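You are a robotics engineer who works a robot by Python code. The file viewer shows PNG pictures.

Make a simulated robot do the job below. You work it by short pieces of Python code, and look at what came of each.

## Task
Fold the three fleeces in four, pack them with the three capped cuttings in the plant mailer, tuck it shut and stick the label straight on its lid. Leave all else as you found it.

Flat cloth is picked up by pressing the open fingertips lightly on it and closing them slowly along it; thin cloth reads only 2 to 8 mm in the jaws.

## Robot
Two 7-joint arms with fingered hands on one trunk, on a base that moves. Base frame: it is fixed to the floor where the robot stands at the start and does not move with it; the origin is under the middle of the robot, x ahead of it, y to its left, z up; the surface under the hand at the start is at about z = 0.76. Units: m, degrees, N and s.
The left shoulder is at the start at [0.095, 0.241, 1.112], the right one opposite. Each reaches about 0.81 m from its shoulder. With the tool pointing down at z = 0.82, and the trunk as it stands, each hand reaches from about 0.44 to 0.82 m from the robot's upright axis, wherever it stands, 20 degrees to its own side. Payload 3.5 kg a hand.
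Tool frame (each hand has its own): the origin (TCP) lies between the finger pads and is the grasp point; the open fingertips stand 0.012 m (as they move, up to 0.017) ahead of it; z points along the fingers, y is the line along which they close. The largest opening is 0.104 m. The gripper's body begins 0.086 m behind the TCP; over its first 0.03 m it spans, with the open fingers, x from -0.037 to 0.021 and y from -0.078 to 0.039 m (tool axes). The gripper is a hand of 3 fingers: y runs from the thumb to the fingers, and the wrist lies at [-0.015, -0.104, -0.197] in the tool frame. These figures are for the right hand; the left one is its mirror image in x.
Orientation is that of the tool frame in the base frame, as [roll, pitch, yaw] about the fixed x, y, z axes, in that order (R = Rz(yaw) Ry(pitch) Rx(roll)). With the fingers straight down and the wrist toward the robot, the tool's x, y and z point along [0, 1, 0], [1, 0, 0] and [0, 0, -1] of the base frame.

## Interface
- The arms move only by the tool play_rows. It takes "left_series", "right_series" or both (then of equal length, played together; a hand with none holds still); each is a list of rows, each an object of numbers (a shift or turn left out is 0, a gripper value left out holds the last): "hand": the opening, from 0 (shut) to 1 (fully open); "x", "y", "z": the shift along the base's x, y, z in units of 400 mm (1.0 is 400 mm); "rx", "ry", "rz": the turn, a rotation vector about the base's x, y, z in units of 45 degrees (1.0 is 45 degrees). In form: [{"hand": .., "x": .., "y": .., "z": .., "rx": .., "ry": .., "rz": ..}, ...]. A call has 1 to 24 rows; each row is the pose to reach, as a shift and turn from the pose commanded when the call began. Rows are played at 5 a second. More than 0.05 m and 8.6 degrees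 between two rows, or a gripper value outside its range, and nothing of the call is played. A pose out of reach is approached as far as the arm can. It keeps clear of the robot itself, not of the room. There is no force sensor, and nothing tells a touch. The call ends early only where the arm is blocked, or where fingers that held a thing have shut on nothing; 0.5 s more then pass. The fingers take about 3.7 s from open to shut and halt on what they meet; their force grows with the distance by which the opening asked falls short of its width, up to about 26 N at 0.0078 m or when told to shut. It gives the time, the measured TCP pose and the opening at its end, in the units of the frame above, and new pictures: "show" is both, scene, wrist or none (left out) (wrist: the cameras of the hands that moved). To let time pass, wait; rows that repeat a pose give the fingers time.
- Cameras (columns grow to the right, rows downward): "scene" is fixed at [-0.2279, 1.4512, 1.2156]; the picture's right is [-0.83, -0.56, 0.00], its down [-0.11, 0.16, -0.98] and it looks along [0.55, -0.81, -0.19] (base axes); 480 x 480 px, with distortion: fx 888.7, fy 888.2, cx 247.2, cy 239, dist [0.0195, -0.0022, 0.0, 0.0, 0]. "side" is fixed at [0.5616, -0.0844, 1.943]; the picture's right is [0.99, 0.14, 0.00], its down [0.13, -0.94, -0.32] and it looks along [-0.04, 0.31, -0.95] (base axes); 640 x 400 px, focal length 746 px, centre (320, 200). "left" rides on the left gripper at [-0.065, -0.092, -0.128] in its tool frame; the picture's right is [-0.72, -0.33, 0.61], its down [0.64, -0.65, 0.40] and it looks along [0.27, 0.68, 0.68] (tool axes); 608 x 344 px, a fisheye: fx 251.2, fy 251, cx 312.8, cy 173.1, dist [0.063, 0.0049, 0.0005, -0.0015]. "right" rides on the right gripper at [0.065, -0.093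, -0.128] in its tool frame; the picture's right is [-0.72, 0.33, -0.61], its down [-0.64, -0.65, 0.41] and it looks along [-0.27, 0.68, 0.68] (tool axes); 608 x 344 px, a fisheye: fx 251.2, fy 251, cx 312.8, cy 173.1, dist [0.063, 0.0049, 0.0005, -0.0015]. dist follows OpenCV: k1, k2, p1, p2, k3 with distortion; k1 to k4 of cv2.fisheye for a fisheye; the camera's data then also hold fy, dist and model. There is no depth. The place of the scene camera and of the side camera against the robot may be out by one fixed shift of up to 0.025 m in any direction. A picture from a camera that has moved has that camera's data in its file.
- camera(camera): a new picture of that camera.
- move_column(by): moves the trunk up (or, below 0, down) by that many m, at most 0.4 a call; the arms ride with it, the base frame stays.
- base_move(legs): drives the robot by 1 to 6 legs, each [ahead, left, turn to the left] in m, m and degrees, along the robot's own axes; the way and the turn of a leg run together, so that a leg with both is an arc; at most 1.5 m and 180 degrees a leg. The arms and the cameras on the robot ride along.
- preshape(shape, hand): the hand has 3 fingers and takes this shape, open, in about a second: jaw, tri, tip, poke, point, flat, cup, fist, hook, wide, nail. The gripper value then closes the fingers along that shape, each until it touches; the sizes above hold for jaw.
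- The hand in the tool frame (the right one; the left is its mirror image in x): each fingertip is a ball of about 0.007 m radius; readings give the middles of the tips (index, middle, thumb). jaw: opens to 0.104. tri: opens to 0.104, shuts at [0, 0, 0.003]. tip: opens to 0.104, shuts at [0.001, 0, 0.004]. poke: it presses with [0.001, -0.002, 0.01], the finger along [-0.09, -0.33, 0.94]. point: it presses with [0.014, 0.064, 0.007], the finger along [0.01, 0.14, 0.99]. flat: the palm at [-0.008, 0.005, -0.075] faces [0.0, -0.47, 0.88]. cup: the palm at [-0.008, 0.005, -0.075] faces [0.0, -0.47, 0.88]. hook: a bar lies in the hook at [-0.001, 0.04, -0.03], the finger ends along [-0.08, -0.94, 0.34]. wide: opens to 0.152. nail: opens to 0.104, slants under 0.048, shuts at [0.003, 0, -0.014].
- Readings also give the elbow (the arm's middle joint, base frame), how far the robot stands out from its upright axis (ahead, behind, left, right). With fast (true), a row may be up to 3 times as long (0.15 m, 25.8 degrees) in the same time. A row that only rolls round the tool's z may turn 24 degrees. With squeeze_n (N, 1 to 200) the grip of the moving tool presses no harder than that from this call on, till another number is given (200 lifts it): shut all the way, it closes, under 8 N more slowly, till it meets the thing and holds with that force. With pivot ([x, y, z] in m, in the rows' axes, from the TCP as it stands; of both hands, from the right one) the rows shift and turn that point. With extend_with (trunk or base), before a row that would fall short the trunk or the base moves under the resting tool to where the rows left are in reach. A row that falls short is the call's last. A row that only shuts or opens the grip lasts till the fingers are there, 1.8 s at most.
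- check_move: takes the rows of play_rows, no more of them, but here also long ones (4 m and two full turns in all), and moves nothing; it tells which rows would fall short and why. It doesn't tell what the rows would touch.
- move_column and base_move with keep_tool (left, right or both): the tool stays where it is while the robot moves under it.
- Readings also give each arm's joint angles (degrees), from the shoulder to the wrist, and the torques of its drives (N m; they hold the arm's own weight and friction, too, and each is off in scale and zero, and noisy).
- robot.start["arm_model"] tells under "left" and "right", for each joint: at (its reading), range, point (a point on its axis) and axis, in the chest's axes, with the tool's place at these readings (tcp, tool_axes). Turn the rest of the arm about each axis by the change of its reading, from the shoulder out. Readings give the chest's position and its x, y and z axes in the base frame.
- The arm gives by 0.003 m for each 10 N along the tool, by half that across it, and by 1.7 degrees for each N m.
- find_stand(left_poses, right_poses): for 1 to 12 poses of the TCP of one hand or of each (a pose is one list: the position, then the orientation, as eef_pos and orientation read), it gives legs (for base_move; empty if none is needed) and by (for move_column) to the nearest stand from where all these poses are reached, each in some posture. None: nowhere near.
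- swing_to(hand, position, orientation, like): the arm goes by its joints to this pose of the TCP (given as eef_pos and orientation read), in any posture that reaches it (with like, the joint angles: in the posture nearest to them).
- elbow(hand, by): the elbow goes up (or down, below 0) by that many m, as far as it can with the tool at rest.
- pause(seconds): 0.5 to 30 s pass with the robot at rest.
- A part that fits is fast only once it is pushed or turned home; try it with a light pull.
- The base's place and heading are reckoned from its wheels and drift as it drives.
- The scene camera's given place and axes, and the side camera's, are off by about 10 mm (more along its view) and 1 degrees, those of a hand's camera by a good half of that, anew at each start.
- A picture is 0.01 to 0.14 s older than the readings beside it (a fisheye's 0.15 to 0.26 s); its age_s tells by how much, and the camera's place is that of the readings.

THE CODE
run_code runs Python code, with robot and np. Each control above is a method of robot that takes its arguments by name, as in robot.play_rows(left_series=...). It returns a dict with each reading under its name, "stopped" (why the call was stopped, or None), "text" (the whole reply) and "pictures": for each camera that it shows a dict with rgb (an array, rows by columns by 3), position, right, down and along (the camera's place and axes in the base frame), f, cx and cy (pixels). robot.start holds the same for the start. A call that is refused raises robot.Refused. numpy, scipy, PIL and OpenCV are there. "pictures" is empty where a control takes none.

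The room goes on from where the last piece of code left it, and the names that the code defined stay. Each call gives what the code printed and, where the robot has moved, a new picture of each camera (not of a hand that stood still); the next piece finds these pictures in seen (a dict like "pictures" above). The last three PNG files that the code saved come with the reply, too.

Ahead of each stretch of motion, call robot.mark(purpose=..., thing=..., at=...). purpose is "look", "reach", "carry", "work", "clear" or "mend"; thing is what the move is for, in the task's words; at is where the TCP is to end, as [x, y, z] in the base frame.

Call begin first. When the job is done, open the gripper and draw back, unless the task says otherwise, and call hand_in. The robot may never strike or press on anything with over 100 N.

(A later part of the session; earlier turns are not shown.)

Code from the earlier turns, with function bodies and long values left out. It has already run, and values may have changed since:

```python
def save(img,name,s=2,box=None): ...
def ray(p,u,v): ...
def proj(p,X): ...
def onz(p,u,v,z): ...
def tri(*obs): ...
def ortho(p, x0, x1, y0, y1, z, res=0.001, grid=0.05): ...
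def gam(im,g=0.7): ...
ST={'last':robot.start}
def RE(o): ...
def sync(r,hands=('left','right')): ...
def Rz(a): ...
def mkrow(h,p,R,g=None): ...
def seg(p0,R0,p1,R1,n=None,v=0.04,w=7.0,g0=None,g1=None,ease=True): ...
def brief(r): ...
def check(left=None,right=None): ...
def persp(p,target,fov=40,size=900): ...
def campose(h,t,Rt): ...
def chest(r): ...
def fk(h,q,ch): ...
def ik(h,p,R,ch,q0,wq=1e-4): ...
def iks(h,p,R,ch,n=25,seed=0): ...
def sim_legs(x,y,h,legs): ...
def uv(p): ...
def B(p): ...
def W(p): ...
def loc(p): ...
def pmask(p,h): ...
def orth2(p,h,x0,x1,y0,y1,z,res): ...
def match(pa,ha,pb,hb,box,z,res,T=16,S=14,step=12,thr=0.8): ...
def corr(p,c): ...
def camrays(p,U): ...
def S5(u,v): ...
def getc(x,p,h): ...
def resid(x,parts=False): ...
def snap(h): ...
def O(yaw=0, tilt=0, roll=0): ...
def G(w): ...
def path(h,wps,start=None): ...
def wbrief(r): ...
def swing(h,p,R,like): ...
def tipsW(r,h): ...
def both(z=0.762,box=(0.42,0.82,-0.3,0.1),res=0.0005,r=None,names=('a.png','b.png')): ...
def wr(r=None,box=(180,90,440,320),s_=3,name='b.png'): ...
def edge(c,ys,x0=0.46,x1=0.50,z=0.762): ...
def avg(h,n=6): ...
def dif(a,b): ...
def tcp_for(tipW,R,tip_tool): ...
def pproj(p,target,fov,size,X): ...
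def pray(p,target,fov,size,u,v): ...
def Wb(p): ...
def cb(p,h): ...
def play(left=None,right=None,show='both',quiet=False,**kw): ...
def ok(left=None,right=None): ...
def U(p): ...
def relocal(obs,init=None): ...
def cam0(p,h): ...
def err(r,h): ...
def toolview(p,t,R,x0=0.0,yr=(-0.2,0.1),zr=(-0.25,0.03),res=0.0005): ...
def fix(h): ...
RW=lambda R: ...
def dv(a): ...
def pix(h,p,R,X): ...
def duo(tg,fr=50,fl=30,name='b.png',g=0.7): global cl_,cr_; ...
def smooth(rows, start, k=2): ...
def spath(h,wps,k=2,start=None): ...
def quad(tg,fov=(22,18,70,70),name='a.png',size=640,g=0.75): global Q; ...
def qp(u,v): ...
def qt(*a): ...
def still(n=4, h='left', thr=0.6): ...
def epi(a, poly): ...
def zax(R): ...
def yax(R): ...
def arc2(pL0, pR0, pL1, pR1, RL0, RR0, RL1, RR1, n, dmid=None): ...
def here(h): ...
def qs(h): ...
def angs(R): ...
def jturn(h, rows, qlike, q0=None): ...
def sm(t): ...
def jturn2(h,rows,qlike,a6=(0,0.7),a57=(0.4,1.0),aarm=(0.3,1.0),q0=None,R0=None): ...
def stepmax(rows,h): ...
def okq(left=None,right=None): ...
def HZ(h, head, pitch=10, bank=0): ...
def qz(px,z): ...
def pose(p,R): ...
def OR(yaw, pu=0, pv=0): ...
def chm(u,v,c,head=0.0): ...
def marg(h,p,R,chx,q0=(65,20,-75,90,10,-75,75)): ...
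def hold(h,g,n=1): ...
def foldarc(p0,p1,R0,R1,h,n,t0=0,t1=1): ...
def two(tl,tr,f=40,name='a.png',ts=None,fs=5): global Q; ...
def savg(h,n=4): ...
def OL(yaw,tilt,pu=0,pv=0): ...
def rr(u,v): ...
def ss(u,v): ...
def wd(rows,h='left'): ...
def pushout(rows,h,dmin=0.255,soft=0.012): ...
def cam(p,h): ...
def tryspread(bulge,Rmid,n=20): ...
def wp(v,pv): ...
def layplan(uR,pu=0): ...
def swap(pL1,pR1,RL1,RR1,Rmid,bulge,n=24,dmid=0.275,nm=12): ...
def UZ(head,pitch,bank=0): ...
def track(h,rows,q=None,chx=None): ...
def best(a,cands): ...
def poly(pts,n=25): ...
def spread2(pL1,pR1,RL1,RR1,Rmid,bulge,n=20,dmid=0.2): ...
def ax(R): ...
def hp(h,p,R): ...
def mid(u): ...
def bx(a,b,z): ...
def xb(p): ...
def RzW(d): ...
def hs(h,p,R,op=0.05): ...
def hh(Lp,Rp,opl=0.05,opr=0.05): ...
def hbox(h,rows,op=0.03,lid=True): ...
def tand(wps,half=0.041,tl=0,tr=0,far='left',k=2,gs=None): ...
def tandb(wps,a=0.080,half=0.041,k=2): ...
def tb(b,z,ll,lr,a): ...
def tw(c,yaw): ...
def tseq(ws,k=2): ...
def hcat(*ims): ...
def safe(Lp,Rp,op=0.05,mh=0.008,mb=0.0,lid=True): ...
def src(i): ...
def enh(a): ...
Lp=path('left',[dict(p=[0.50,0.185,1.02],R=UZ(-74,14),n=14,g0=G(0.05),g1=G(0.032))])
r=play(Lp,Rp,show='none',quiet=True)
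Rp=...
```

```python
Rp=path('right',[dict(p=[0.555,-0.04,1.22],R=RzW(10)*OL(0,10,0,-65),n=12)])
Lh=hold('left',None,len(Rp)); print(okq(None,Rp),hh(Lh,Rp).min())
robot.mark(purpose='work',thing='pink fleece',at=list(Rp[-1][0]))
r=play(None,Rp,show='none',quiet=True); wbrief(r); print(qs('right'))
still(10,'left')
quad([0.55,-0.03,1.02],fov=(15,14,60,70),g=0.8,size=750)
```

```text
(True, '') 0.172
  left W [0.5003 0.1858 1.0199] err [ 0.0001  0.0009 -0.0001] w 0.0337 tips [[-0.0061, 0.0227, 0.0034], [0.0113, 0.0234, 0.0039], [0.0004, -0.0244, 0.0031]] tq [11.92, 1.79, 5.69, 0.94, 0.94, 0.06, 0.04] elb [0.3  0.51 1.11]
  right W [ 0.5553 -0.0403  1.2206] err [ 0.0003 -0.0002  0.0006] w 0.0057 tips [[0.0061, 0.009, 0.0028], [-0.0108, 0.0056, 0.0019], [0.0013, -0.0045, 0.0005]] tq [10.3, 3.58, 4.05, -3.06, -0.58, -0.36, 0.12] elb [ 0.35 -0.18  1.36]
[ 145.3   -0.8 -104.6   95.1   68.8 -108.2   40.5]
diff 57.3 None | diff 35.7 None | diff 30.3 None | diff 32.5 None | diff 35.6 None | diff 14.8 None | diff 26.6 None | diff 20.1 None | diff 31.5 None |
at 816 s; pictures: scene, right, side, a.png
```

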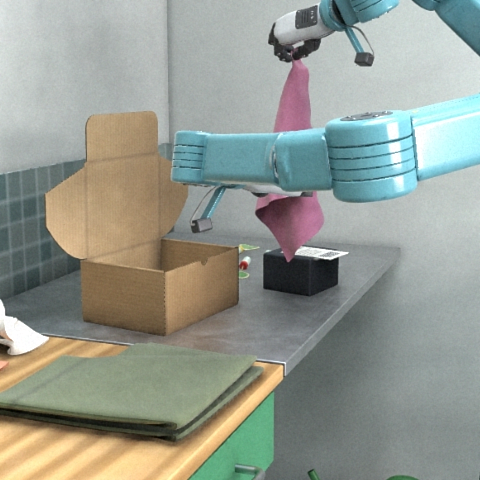

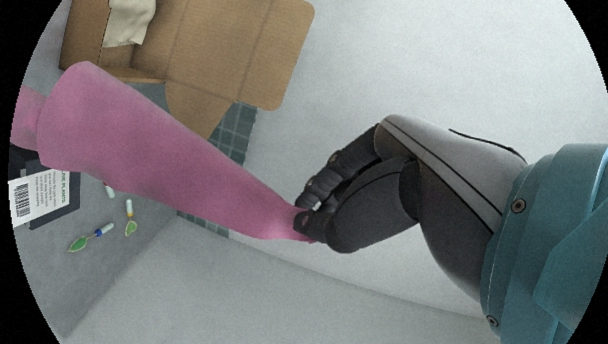

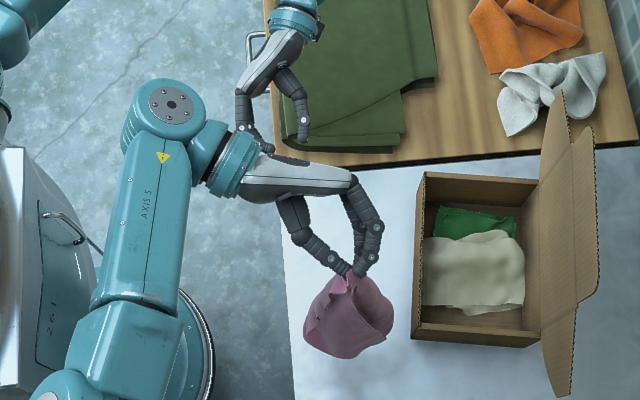

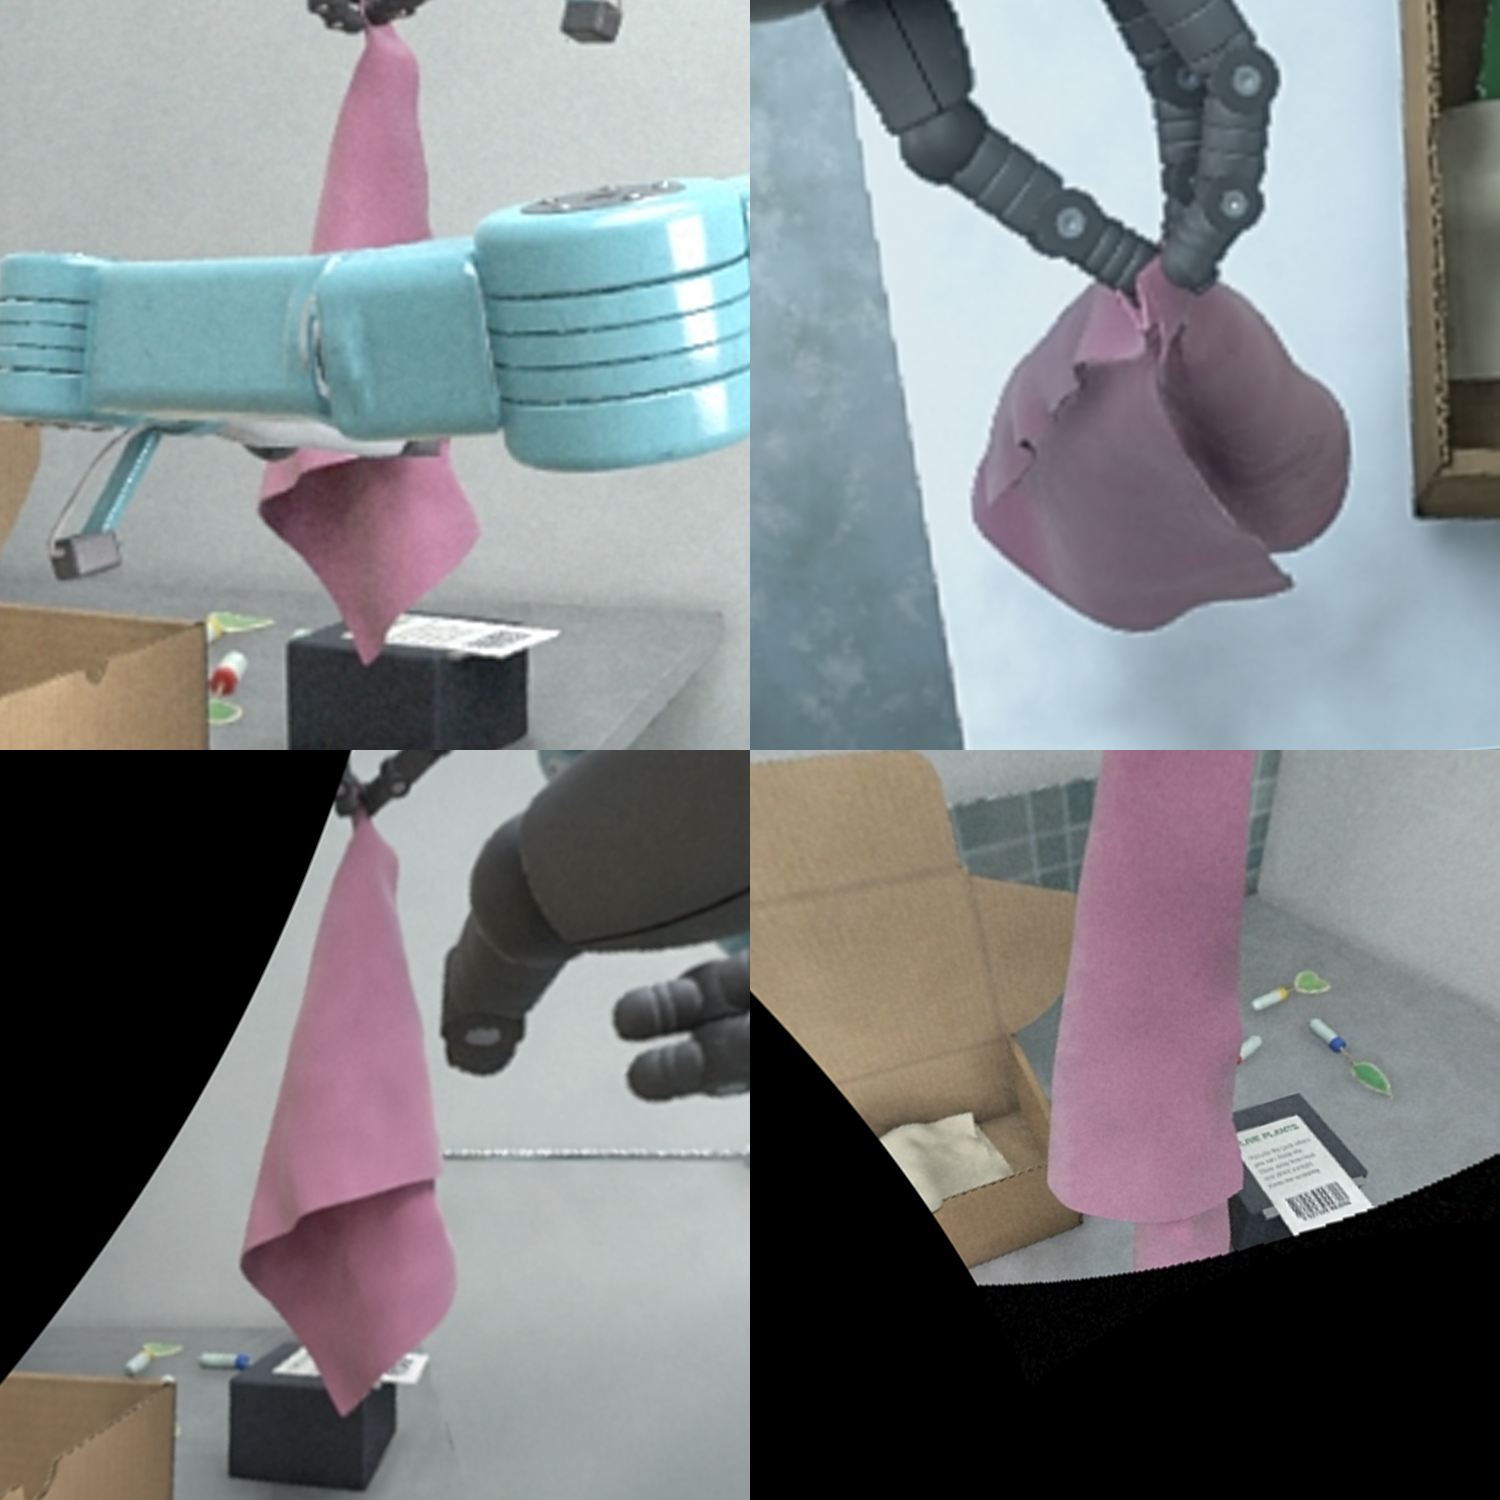

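```python
for z in (0.92,0.94,0.96): p=qz((1292,583),z); print(p,np.linalg.norm(p-here('right')),qz((1190,603),z),qz((1140,630),z))
Rp=path('right',[dict(p=[0.505,-0.05,1.27],R=RzW(120)*OL(0,10,0,-65),n=20)]); 
for t in track('right',Rp)[::4]+[track('right',Rp)[-1]]: print(np.round(t[0]),round(t[1],4),t[2].round(2))
print(stepmax(Rp,'right'),okq(None,Rp),wd(Rp,'right').round(2))
```

```text
[ 0.5959 -0.0907  0.92  ] 0.3069883810493794 [ 0.561  -0.0911  0.92  ] [ 0.5428 -0.0969  0.92  ]
[ 0.5943 -0.0931  0.94  ] 0.2876825957571625 [ 0.5601 -0.0934  0.94  ] [ 0.5423 -0.0992  0.94  ]
[ 0.5928 -0.0954  0.96  ] 0.2685082578270339 [ 0.5592 -0.0958  0.96  ] [ 0.5418 -0.1014  0.96  ]
[ 146.    1. -104.   98.   68. -107.   40.] 0.0 [ 0.34 -0.19  1.36]
[147.  14. -99. 115.  63. -95.  35.] 0.0 [ 0.34 -0.26  1.37]
[146.  34. -94. 129.  59. -73.  20.] 0.0 [ 0.32 -0.36  1.34]
[140.  52. -90. 129.  75. -43. -14.] 0.0 [ 0.29 -0.44  1.28]
[125.  57. -76. 119. 118. -39. -69.] 0.0 [ 0.3  -0.46  1.23]
[116.  55. -68. 111. 134. -48. -90.] 0.0 [ 0.31 -0.45  1.21]
(6.9, np.float64(0.004)) (True, '') [0.42 0.41 0.4  0.38 0.36 0.34 0.33 0.32 0.3  0.3  0.3  0.3  0.3  0.31
 0.32 0.33 0.35 0.36 0.37 0.38]
at 817 s; pictures: scene, side
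```

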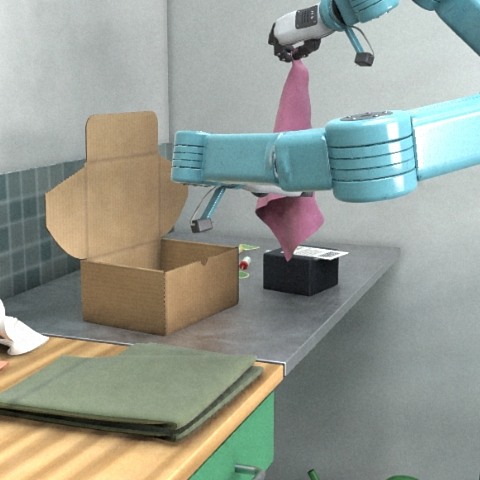

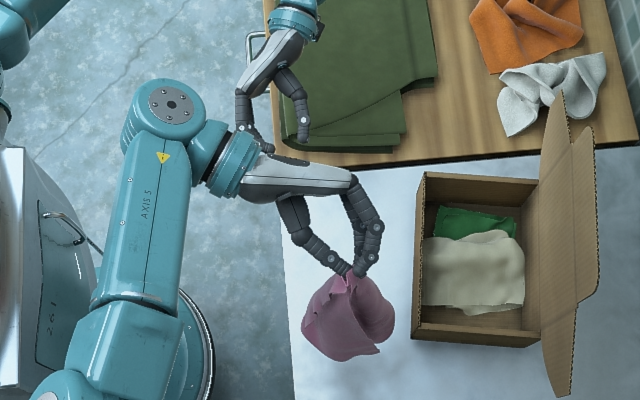

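```python
Rp=path('right',[dict(p=[0.50,-0.04,1.275],R=RzW(110)*OL(0,10,0,-65),n=20)])
print(okq(None,Rp))
robot.mark(purpose='work',thing='pink fleece',at=list(Rp[-1][0]))
r=play(None,Rp,show='none',quiet=True); wbrief(r); print(qs('right'))
still(12,'left')
quad([0.52,-0.02,1.04],fov=(14,14,50,70),g=0.8,size=750)
```

```text
(True, '')
  left W [0.5002 0.186  1.0198] err [ 0.      0.001  -0.0002] w 0.0337 tips [[-0.0061, 0.0227, 0.0034], [0.0113, 0.0234, 0.0039], [0.0004, -0.0244, 0.0031]] tq [12.09, 1.43, 5.7, 0.96, 0.96, 0.08, 0.05] elb [0.3  0.51 1.11]
  right W [ 0.5008 -0.0401  1.2748] err [ 0.0008  0.0001 -0.0002] w 0.0057 tips [[0.0063, 0.0077, 0.0032], [-0.0108, 0.0056, 0.0019], [-0.0008, -0.0038, 0.0005]] tq [8.95, -2.87, 5.11, -1.89, 0.02, 0.84, 0.08] elb [ 0.3  -0.45  1.24]
[127.6  56.1 -77.7 118.1 120.9 -38.9 -69.8]
diff 29.8 None | diff 32.6 None | diff 16.1 None | diff 9.5 None | diff 5.4 None | diff 1.8 None | diff 5.1 None | diff 7.9 None | diff 2.0 None | diff 8.1 None | diff 9.4 None |
at 822 s; pictures: scene, right, side, a.png
```

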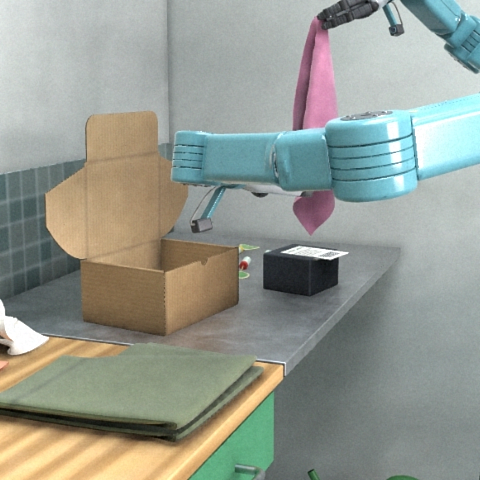

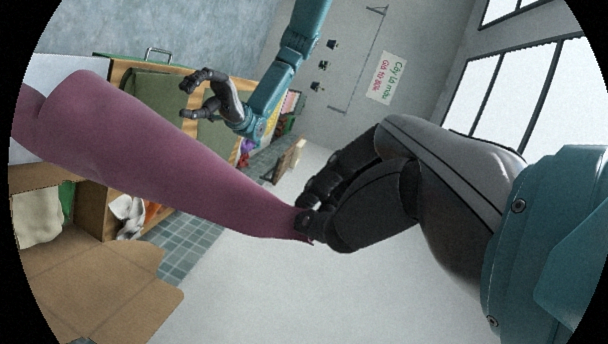

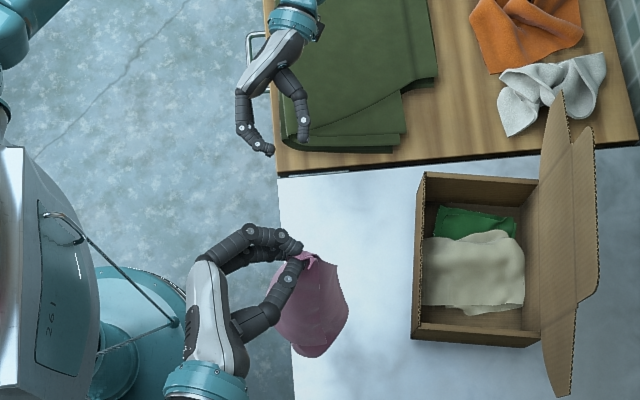

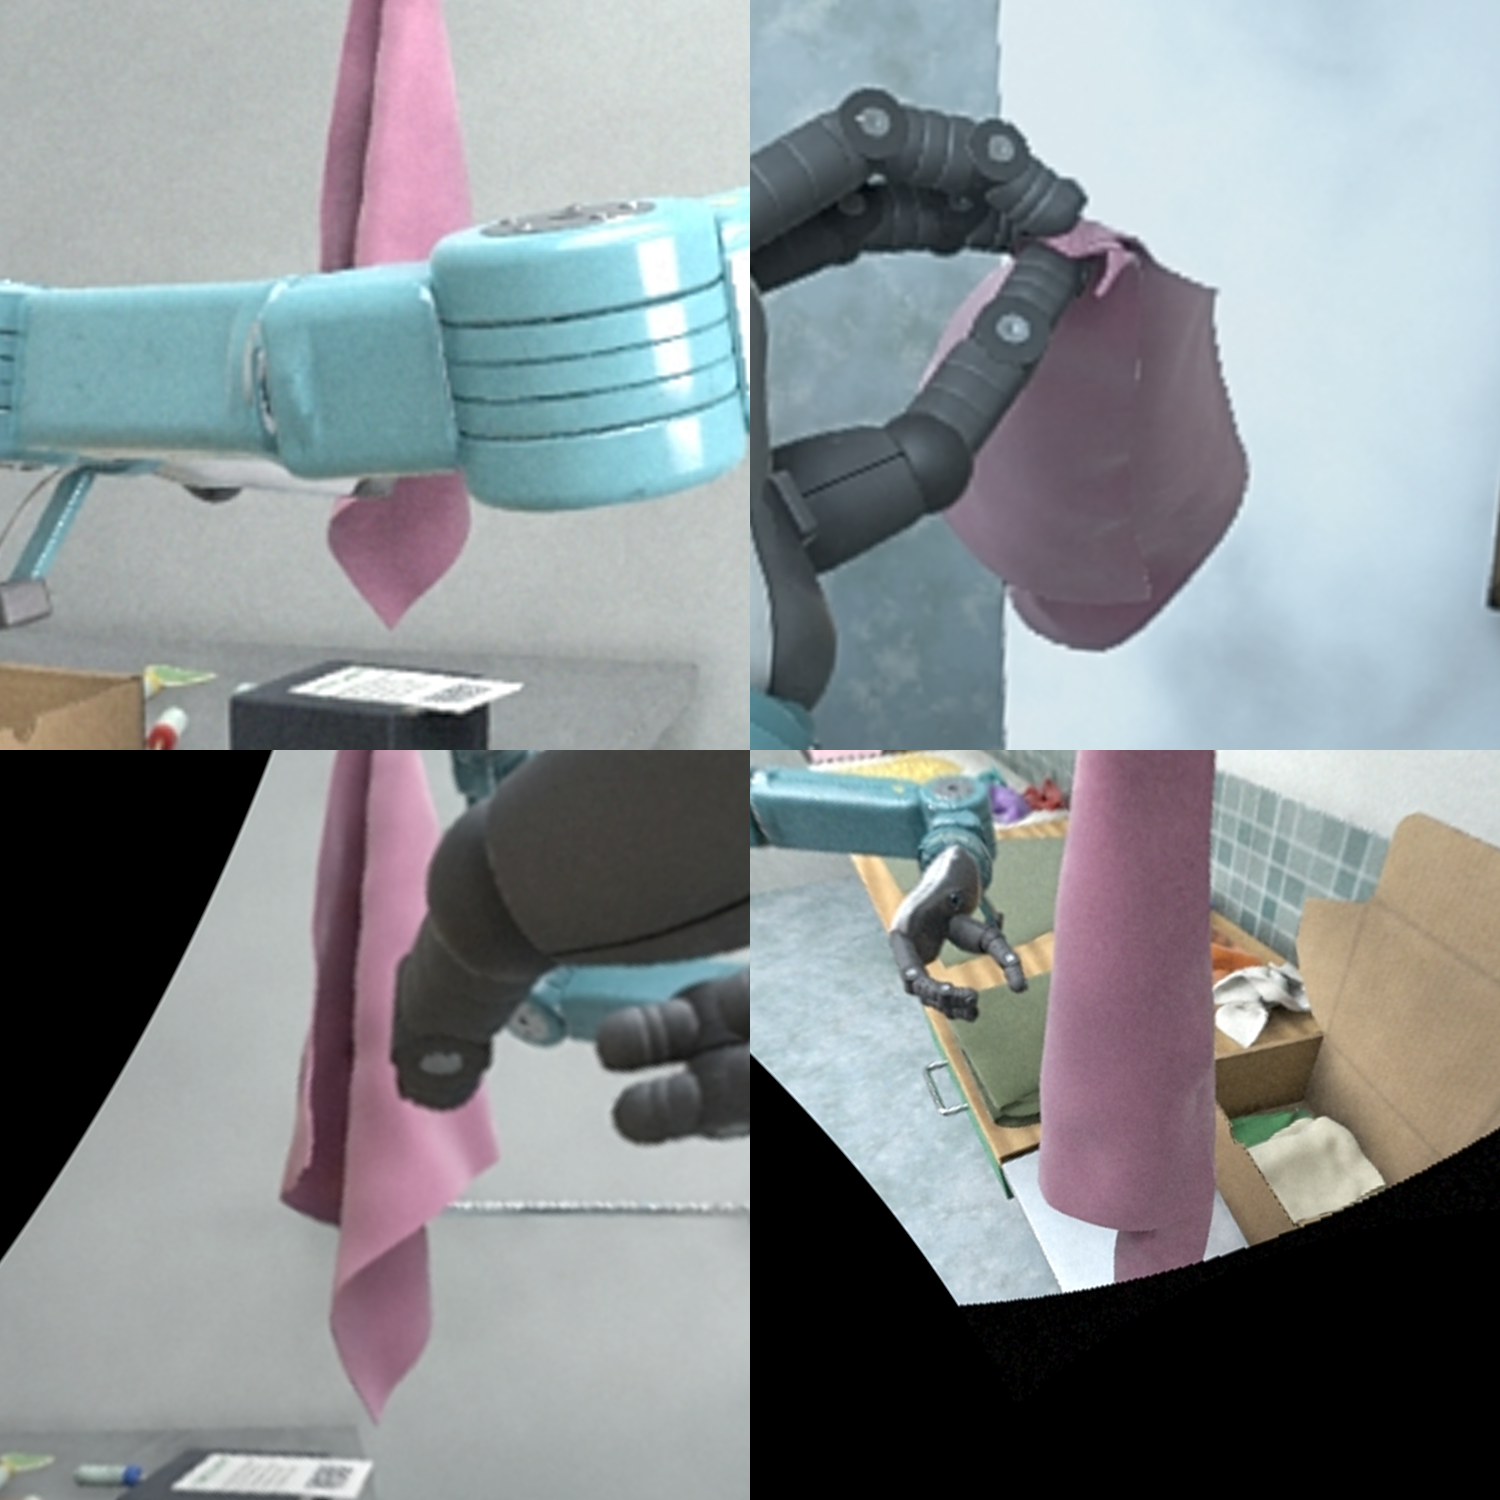

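```python
print(qt((1216,290),(303,1195)))
still(10,'left')
quad([0.545,0.0,1.0],fov=(8,8,24,70),g=0.8,size=750)
```

```text
(array([0.5507, 0.0139, 1.0058]), [0.0014, 0.0014])
diff 31.8 None | diff 14.4 None | diff 10.0 None | diff 13.4 None | diff 12.2 None | diff 23.6 None | diff 30.2 None | diff 12.5 None | diff 7.9 None |
at 822 s; pictures: a.png
```

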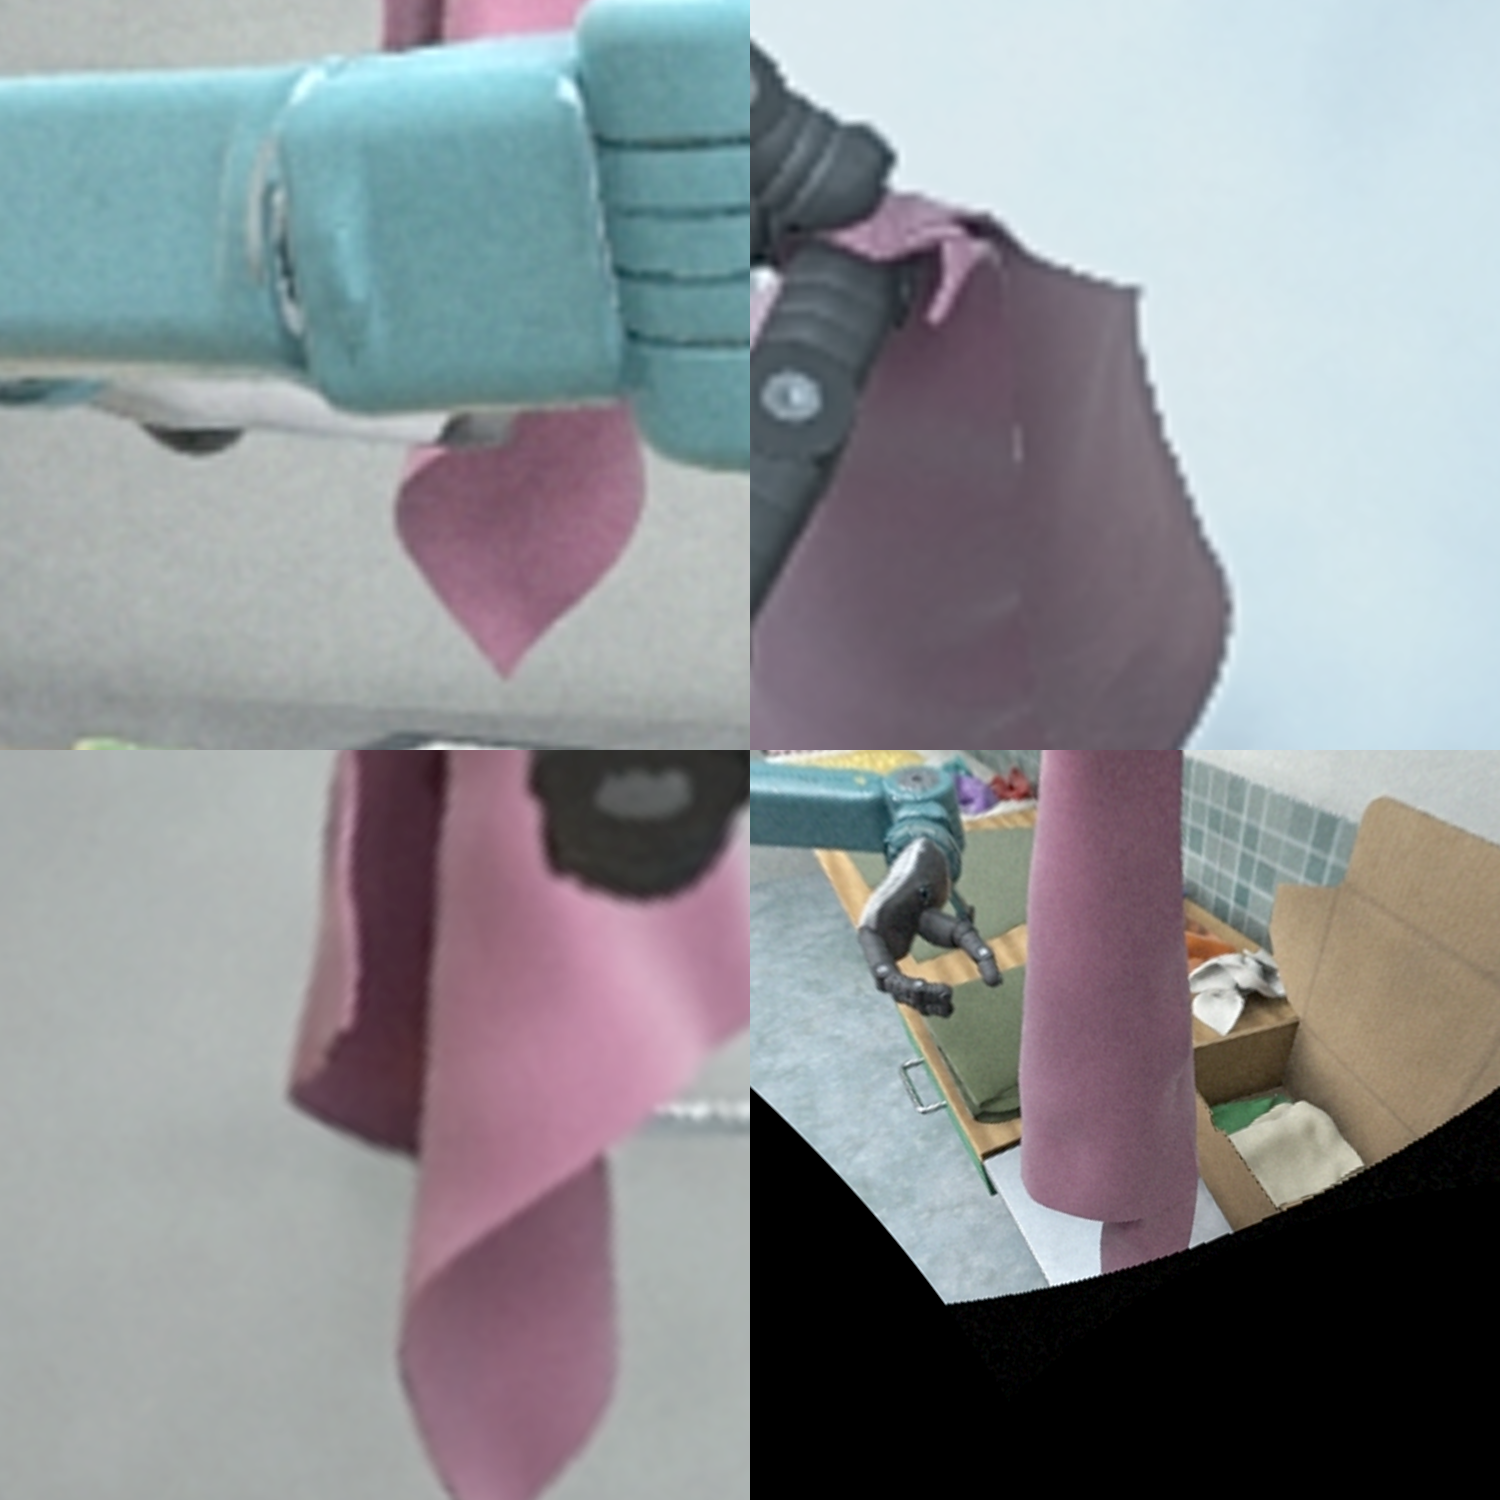

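```python
C=qt((1140,290),(350,1028)); print('C',C,np.linalg.norm(C[0]-here('right')))
print('low',qt((1232,600),(290,1100)),qt((1160,410),(328,1052)))
for y in (950,850,770): print('hem',best((352,y),poly([(1140,290),(1060,270),(985,215)])))
print('lobe',qt((1000,300),(425,1100))[0])
print(tipsW(ST['last'],'left'))
```

```text
C (array([0.5495, 0.0108, 1.0177]), [0.0003, 0.0003]) 0.2668995319540981
low (array([ 0.5603, -0.0444,  1.0069]), [0.0022, 0.0022]) (array([ 0.552 , -0.0105,  1.0148]), [0.0021, 0.0021])
hem (array([0.5491, 0.0072, 1.0329]), [0.0004, 0.0004])
hem (array([0.5487, 0.0023, 1.053 ]), [0.0007, 0.0007])
hem (array([ 0.5484, -0.0016,  1.0695]), [0.001, 0.001])
lobe [0.5303 0.0154 1.004 ]
[[0.4789 0.178  1.0132]
 [0.4796 0.1733 1.0299]
 [0.5245 0.1896 1.0193]]
at 822 s; pictures: none, as the robot has not moved
```

```python
RLg=UZ(-84,-28); g=G(0.028)
Rp=path('right',[dict(p=[0.50,-0.04,1.285],R=RzW(135)*OL(0,10,0,-65),n=12)])
Lp=path('left',[dict(p=[0.513,0.078,1.012],R=RLg,n=12,g1=g)])
Lx=Lp+path('left',[dict(p=[0.545,0.01,1.045],n=3)],start=Lp[-1])
print(track('left',Lx)[-1],track('right',Rp)[-1],wd(Lx).max(),hp('left',[0.545,0.01,1.045],RLg))
safe(Lx,Rp+[Rp[-1]]*3)
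robot.mark(purpose='reach',thing='pink fleece',at=list(B([0.54,0.01,1.045])))
r=play(Lp,Rp,show='none',quiet=True); wbrief(r); print(tipsW(r,'left'))
still(14,'left')
quad([0.52,0.03,1.03],fov=(8,8,40,40),g=0.8,size=750)
```

```text
(array([ 72.4048,  18.1345, -72.8408,  54.7382,  -4.0966,  93.588 ,
       -25.784 ]), np.float64(1.3309406563922988e-06), array([0.3894, 0.3332, 1.0207]), array([0.63  , 0.2012, 0.9657])) (array([ 112.8004,   47.7575,  -63.4552,   97.9221,  147.0071,  -61.7504,
       -105.937 ]), np.float64(4.77922189485574e-07), array([ 0.3437, -0.422 ,  1.2116]), array([ 0.4886, -0.2453,  1.3731])) 0.541 {'cam': [0.628, 0.102, 0.928], 'wr': [0.63, 0.201, 0.966], 'pipI': [0.493, 0.022, 1.013], 'pipM': [0.491, 0.043, 1.053], 'th': [0.591, 0.05, 1.026]}
ok (True, '') hh 0.213 box 0.06
  left W [0.5128 0.0789 1.0112] err [-0.0004  0.0009 -0.0008] w 0.0284 tips [[-0.0062, 0.0207, 0.0036], [0.0105, 0.0212, 0.0035], [-0.0002, -0.0224, 0.0029]] tq [14.04, 1.4, 4.55, 2.75, 0.92, 0.07, 0.04] elb [0.36 0.39 1.  ]
  right W [ 0.5009 -0.0407  1.2852] err [ 0.0011 -0.0005  0.0002] w 0.0057 tips [[0.0063, 0.0077, 0.0032], [-0.0108, 0.0056, 0.0019], [-0.0008, -0.0038, 0.0005]] tq [10.38, -1.49, 5.68, -0.8, 0.46, 0.73, 0.1] elb [ 0.35 -0.42  1.2 ]
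[[0.4928 0.0708 1.0074]
 [0.4915 0.0786 1.0222]
 [0.5353 0.0786 1.0123]]
diff 18.2 None | diff 9.8 None | diff 10.6 None | diff 4.0 None | diff 9.7 None | diff 15.6 None | diff 15.3 None | diff 7.7 None | diff 28.1 None | diff 7.6 None | diff 19.9 None | diff 6.8 None | diff 12.1 None |
at 825 s; pictures: scene, right, left, side, a.png
```

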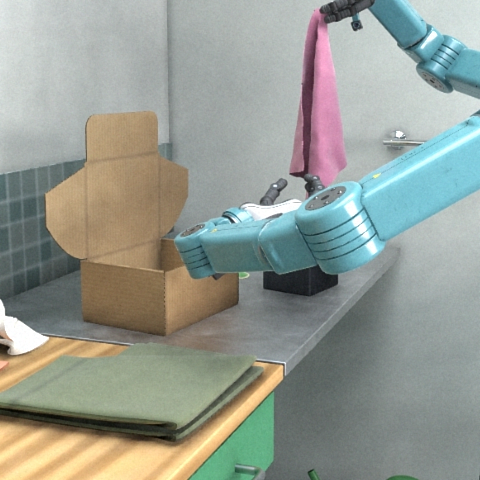

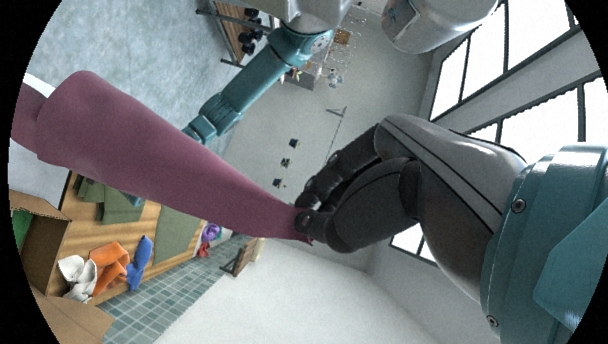

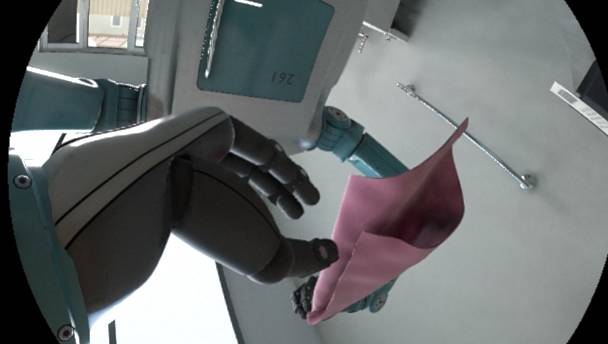

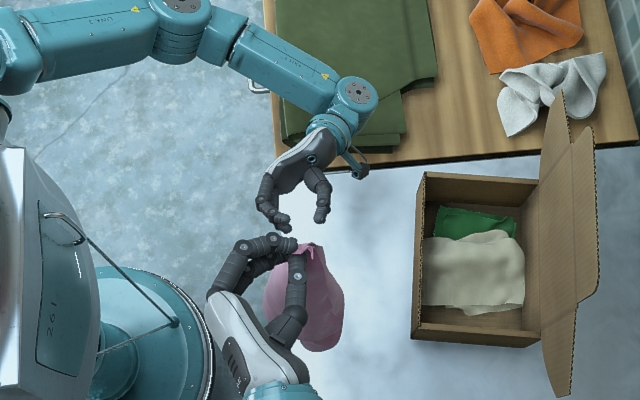

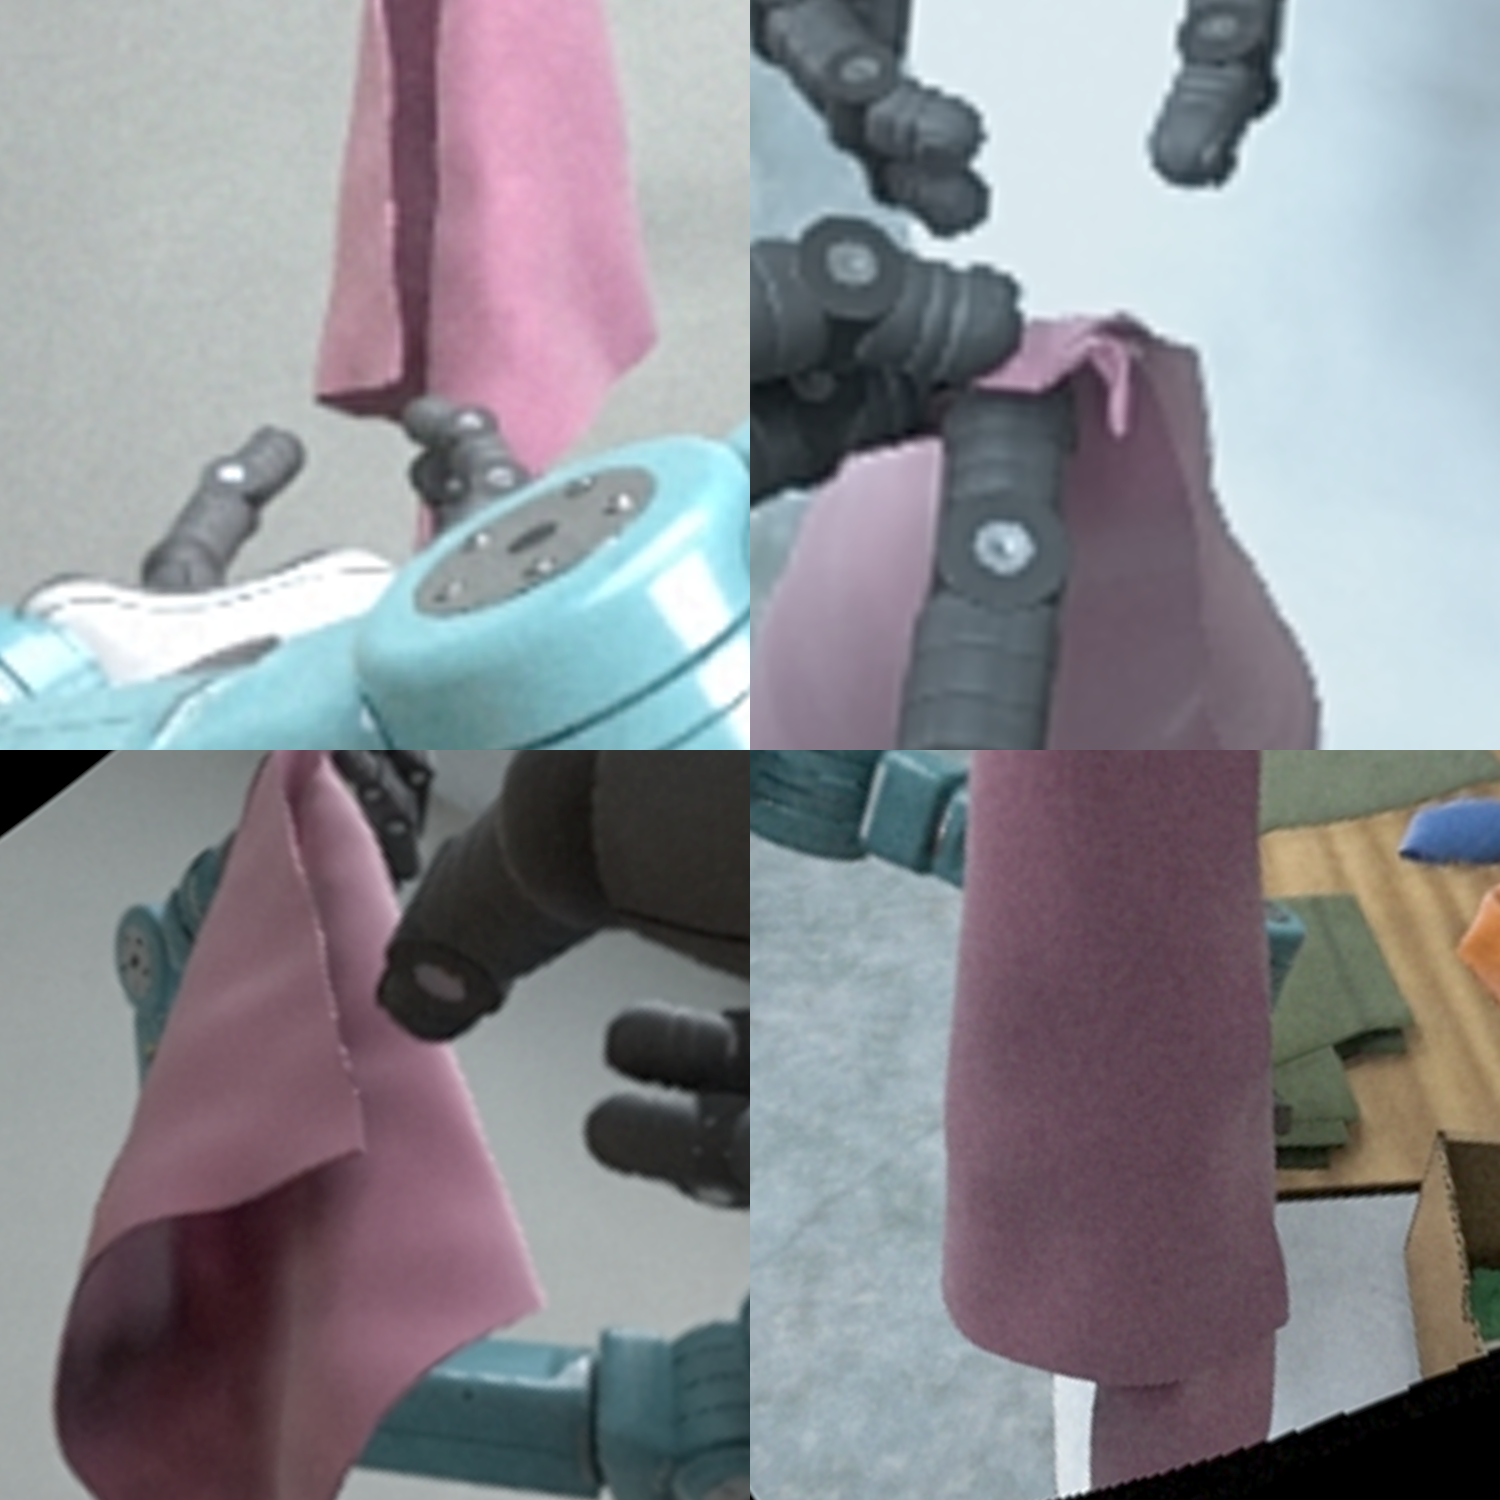

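```python
print('C',qt((400,378),(1198,349),(363,1151)),qt((400,378),(363,1151)),qt((1198,349),(363,1151)))
print('thumb',qt((275,456),(1190,148)),'mid',qt((430,420),(950,118),(635,1042)),'idx',qt((950,198),(620,1135)))
for px in ((290,1178),(220,1205)): print('low',best(px,poly([(400,378),(360,393),(318,398)])),best(px,poly([(1198,349),(1208,480),(1222,530),(1300,650)])))
for px in ((352,1075),(335,1000)): print('hem',best(px,poly([(400,378),(395,280),(388,150)])))
print('lobe',best((400,1200),poly([(430,350),(432,200)])))
```

```text
C (array([0.5226, 0.0298, 1.0274]), [0.0097, 0.0116, 0.0039]) (array([0.5165, 0.0211, 1.0291]), [0.0017, 0.0017]) (array([0.5314, 0.0412, 1.0103]), [0.0024, 0.0024])
thumb (array([0.5333, 0.0771, 1.0125]), [0.0009, 0.0009]) mid (array([0.491 , 0.0775, 1.0254]), [0.0016, 0.002, 0.0027]) idx (array([0.4897, 0.0665, 1.014 ]), [0.0011, 0.0011])
low (array([0.5309, 0.015 , 1.0224]), [0.0001, 0.0001]) (array([0.5341, 0.022 , 1.0166]), [0.0, 0.0])
low (array([0.5407, 0.003 , 1.0199]), [0.0, 0.0]) (array([ 0.5394, -0.0011,  1.0229]), [0.0001, 0.0001])
hem (array([0.5181, 0.0164, 1.0553]), [0.0001, 0.0001])
hem (array([0.5209, 0.0122, 1.0824]), [0.0001, 0.0001])
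lobe (array([0.5059, 0.0116, 1.0325]), [0.0042, 0.0042])
at 825 s; pictures: none, as the robot has not moved
```

```python
RLg=UZ(-80,-28); ft=np.array([0.002,0.021,0.0036])
P=[tcp_for(x,RLg,ft) for x in ([0.493,0.036,1.036],[0.508,0.016,1.042],[0.524,0.004,1.043])]
Lp=spath('left',[dict(p=P[0],R=RLg,n=4),dict(p=P[1],n=3),dict(p=P[2],n=4,ease=True)],k=1)
safe(Lp,None)
robot.mark(purpose='reach',thing='pink fleece',at=list(B(P[2])))
r=play(Lp,None,show='none',quiet=True); wbrief(r); print(tipsW(r,'left'))
still(4,'left')
quad([0.525,0.01,1.04],fov=(7,8,40,40),g=0.8,size=700)
```

```text
ok (True, '') hh 9 box 0.062
  left W [0.5448 0.0107 1.0396] err [0.0003 0.0009 0.0001] w 0.0284 tips [[-0.0062, 0.0207, 0.0036], [0.0105, 0.0212, 0.0035], [-0.0002, -0.0224, 0.0029]] tq [14.61, 0.28, 4.77, 2.73, 0.89, 0.08, -0.02] elb [0.38 0.35 1.01]
  right W [ 0.5009 -0.0407  1.2852] err [ 0.0011 -0.0005  0.0002] w 0.0057 tips [[0.0063, 0.0077, 0.0032], [-0.0108, 0.0056, 0.0019], [-0.0008, -0.0038, 0.0005]] tq [10.56, -1.15, 5.34, -0.83, 0.53, 0.66, 0.04] elb [ 0.35 -0.42  1.21]
[[0.5254 0.0011 1.0358]
 [0.5236 0.0088 1.0505]
 [0.5673 0.0119 1.0408]]
diff 128.2 None | diff 53.7 None | diff 25.7 None |
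at 829 s; pictures: scene, left, side, a.png
```

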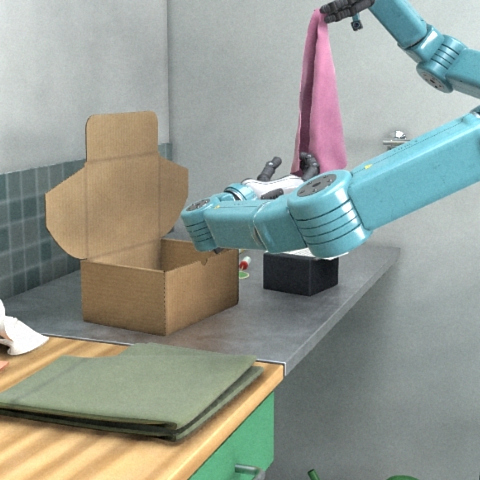

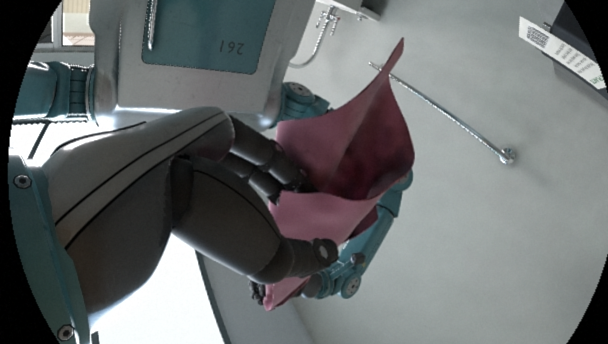

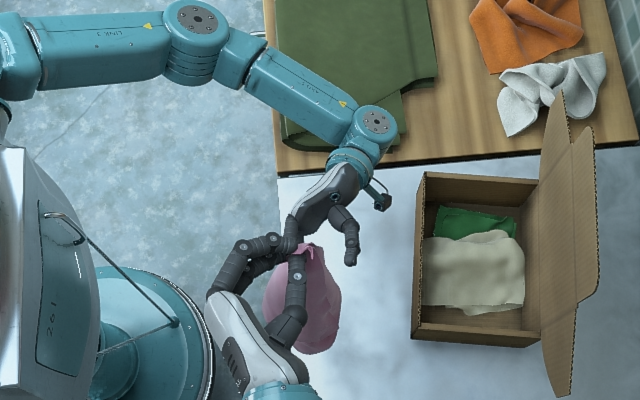

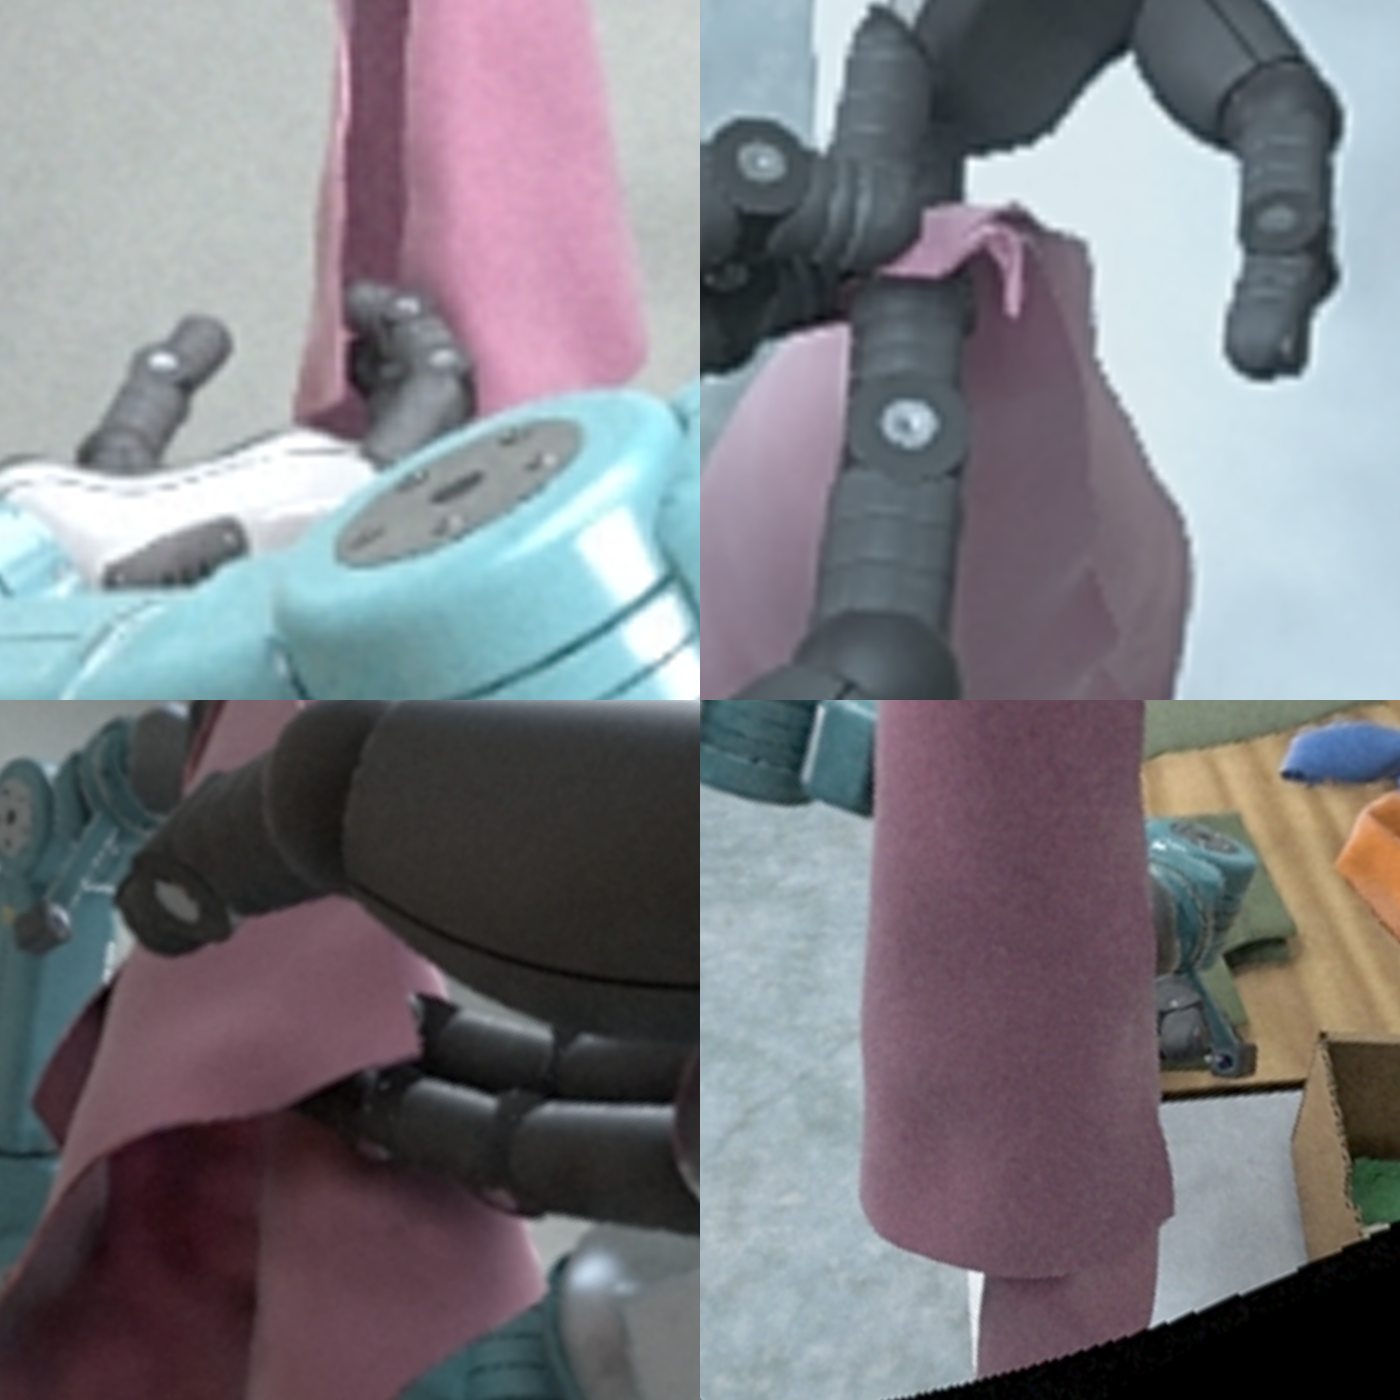

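```python
print(qt((347,400),(420,1055)))
pe=tcp_for([0.526,0.000,1.046],RLg,np.array([0.002,0.011,0.0036]))
Lp=path('left',[dict(p=pe,R=RLg,n=4,g0=G(0.028),g1=G(0.010),ease=False)]); Lp+=[(Lp[-1][0],Lp[-1][1],0.0)]*2
robot.mark(purpose='work',thing='pink fleece',at=list(B(pe)))
r=play(Lp,None,show='none',quiet=True,squeeze_n=15); wbrief(r); print(tipsW(r,'left'))
quad([0.525,0.01,1.04],fov=(7,8,40,40),g=0.8,size=600)
```

```text
(array([0.5224, 0.0251, 1.0295]), [0.0016, 0.0016])
  left W [0.5369 0.0055 1.042 ] err [ 0.0002  0.0014 -0.0005] w 0.0 tips [[-0.0126, 0.0013, 0.0034], [0.0105, 0.0037, 0.0047], [-0.0031, -0.0106, 0.0045]] tq [14.79, -0.04, 4.84, 2.55, 0.9, 0.16, 0.01] elb [0.38 0.35 1.01]
  right W [ 0.501  -0.0406  1.2852] err [ 0.0011 -0.0004  0.0002] w 0.0057 tips [[0.0063, 0.0077, 0.0032], [-0.0108, 0.0056, 0.0019], [-0.0008, -0.0038, 0.0005]] tq [10.55, -1.13, 5.28, -0.87, 0.58, 0.64, 0.03] elb [ 0.35 -0.42  1.21]
[[ 0.5372 -0.0035  1.0325]
 [ 0.5332  0.0056  1.0535]
 [ 0.5483  0.002   1.0414]]
at 833 s; pictures: scene, left, side, a.png
```

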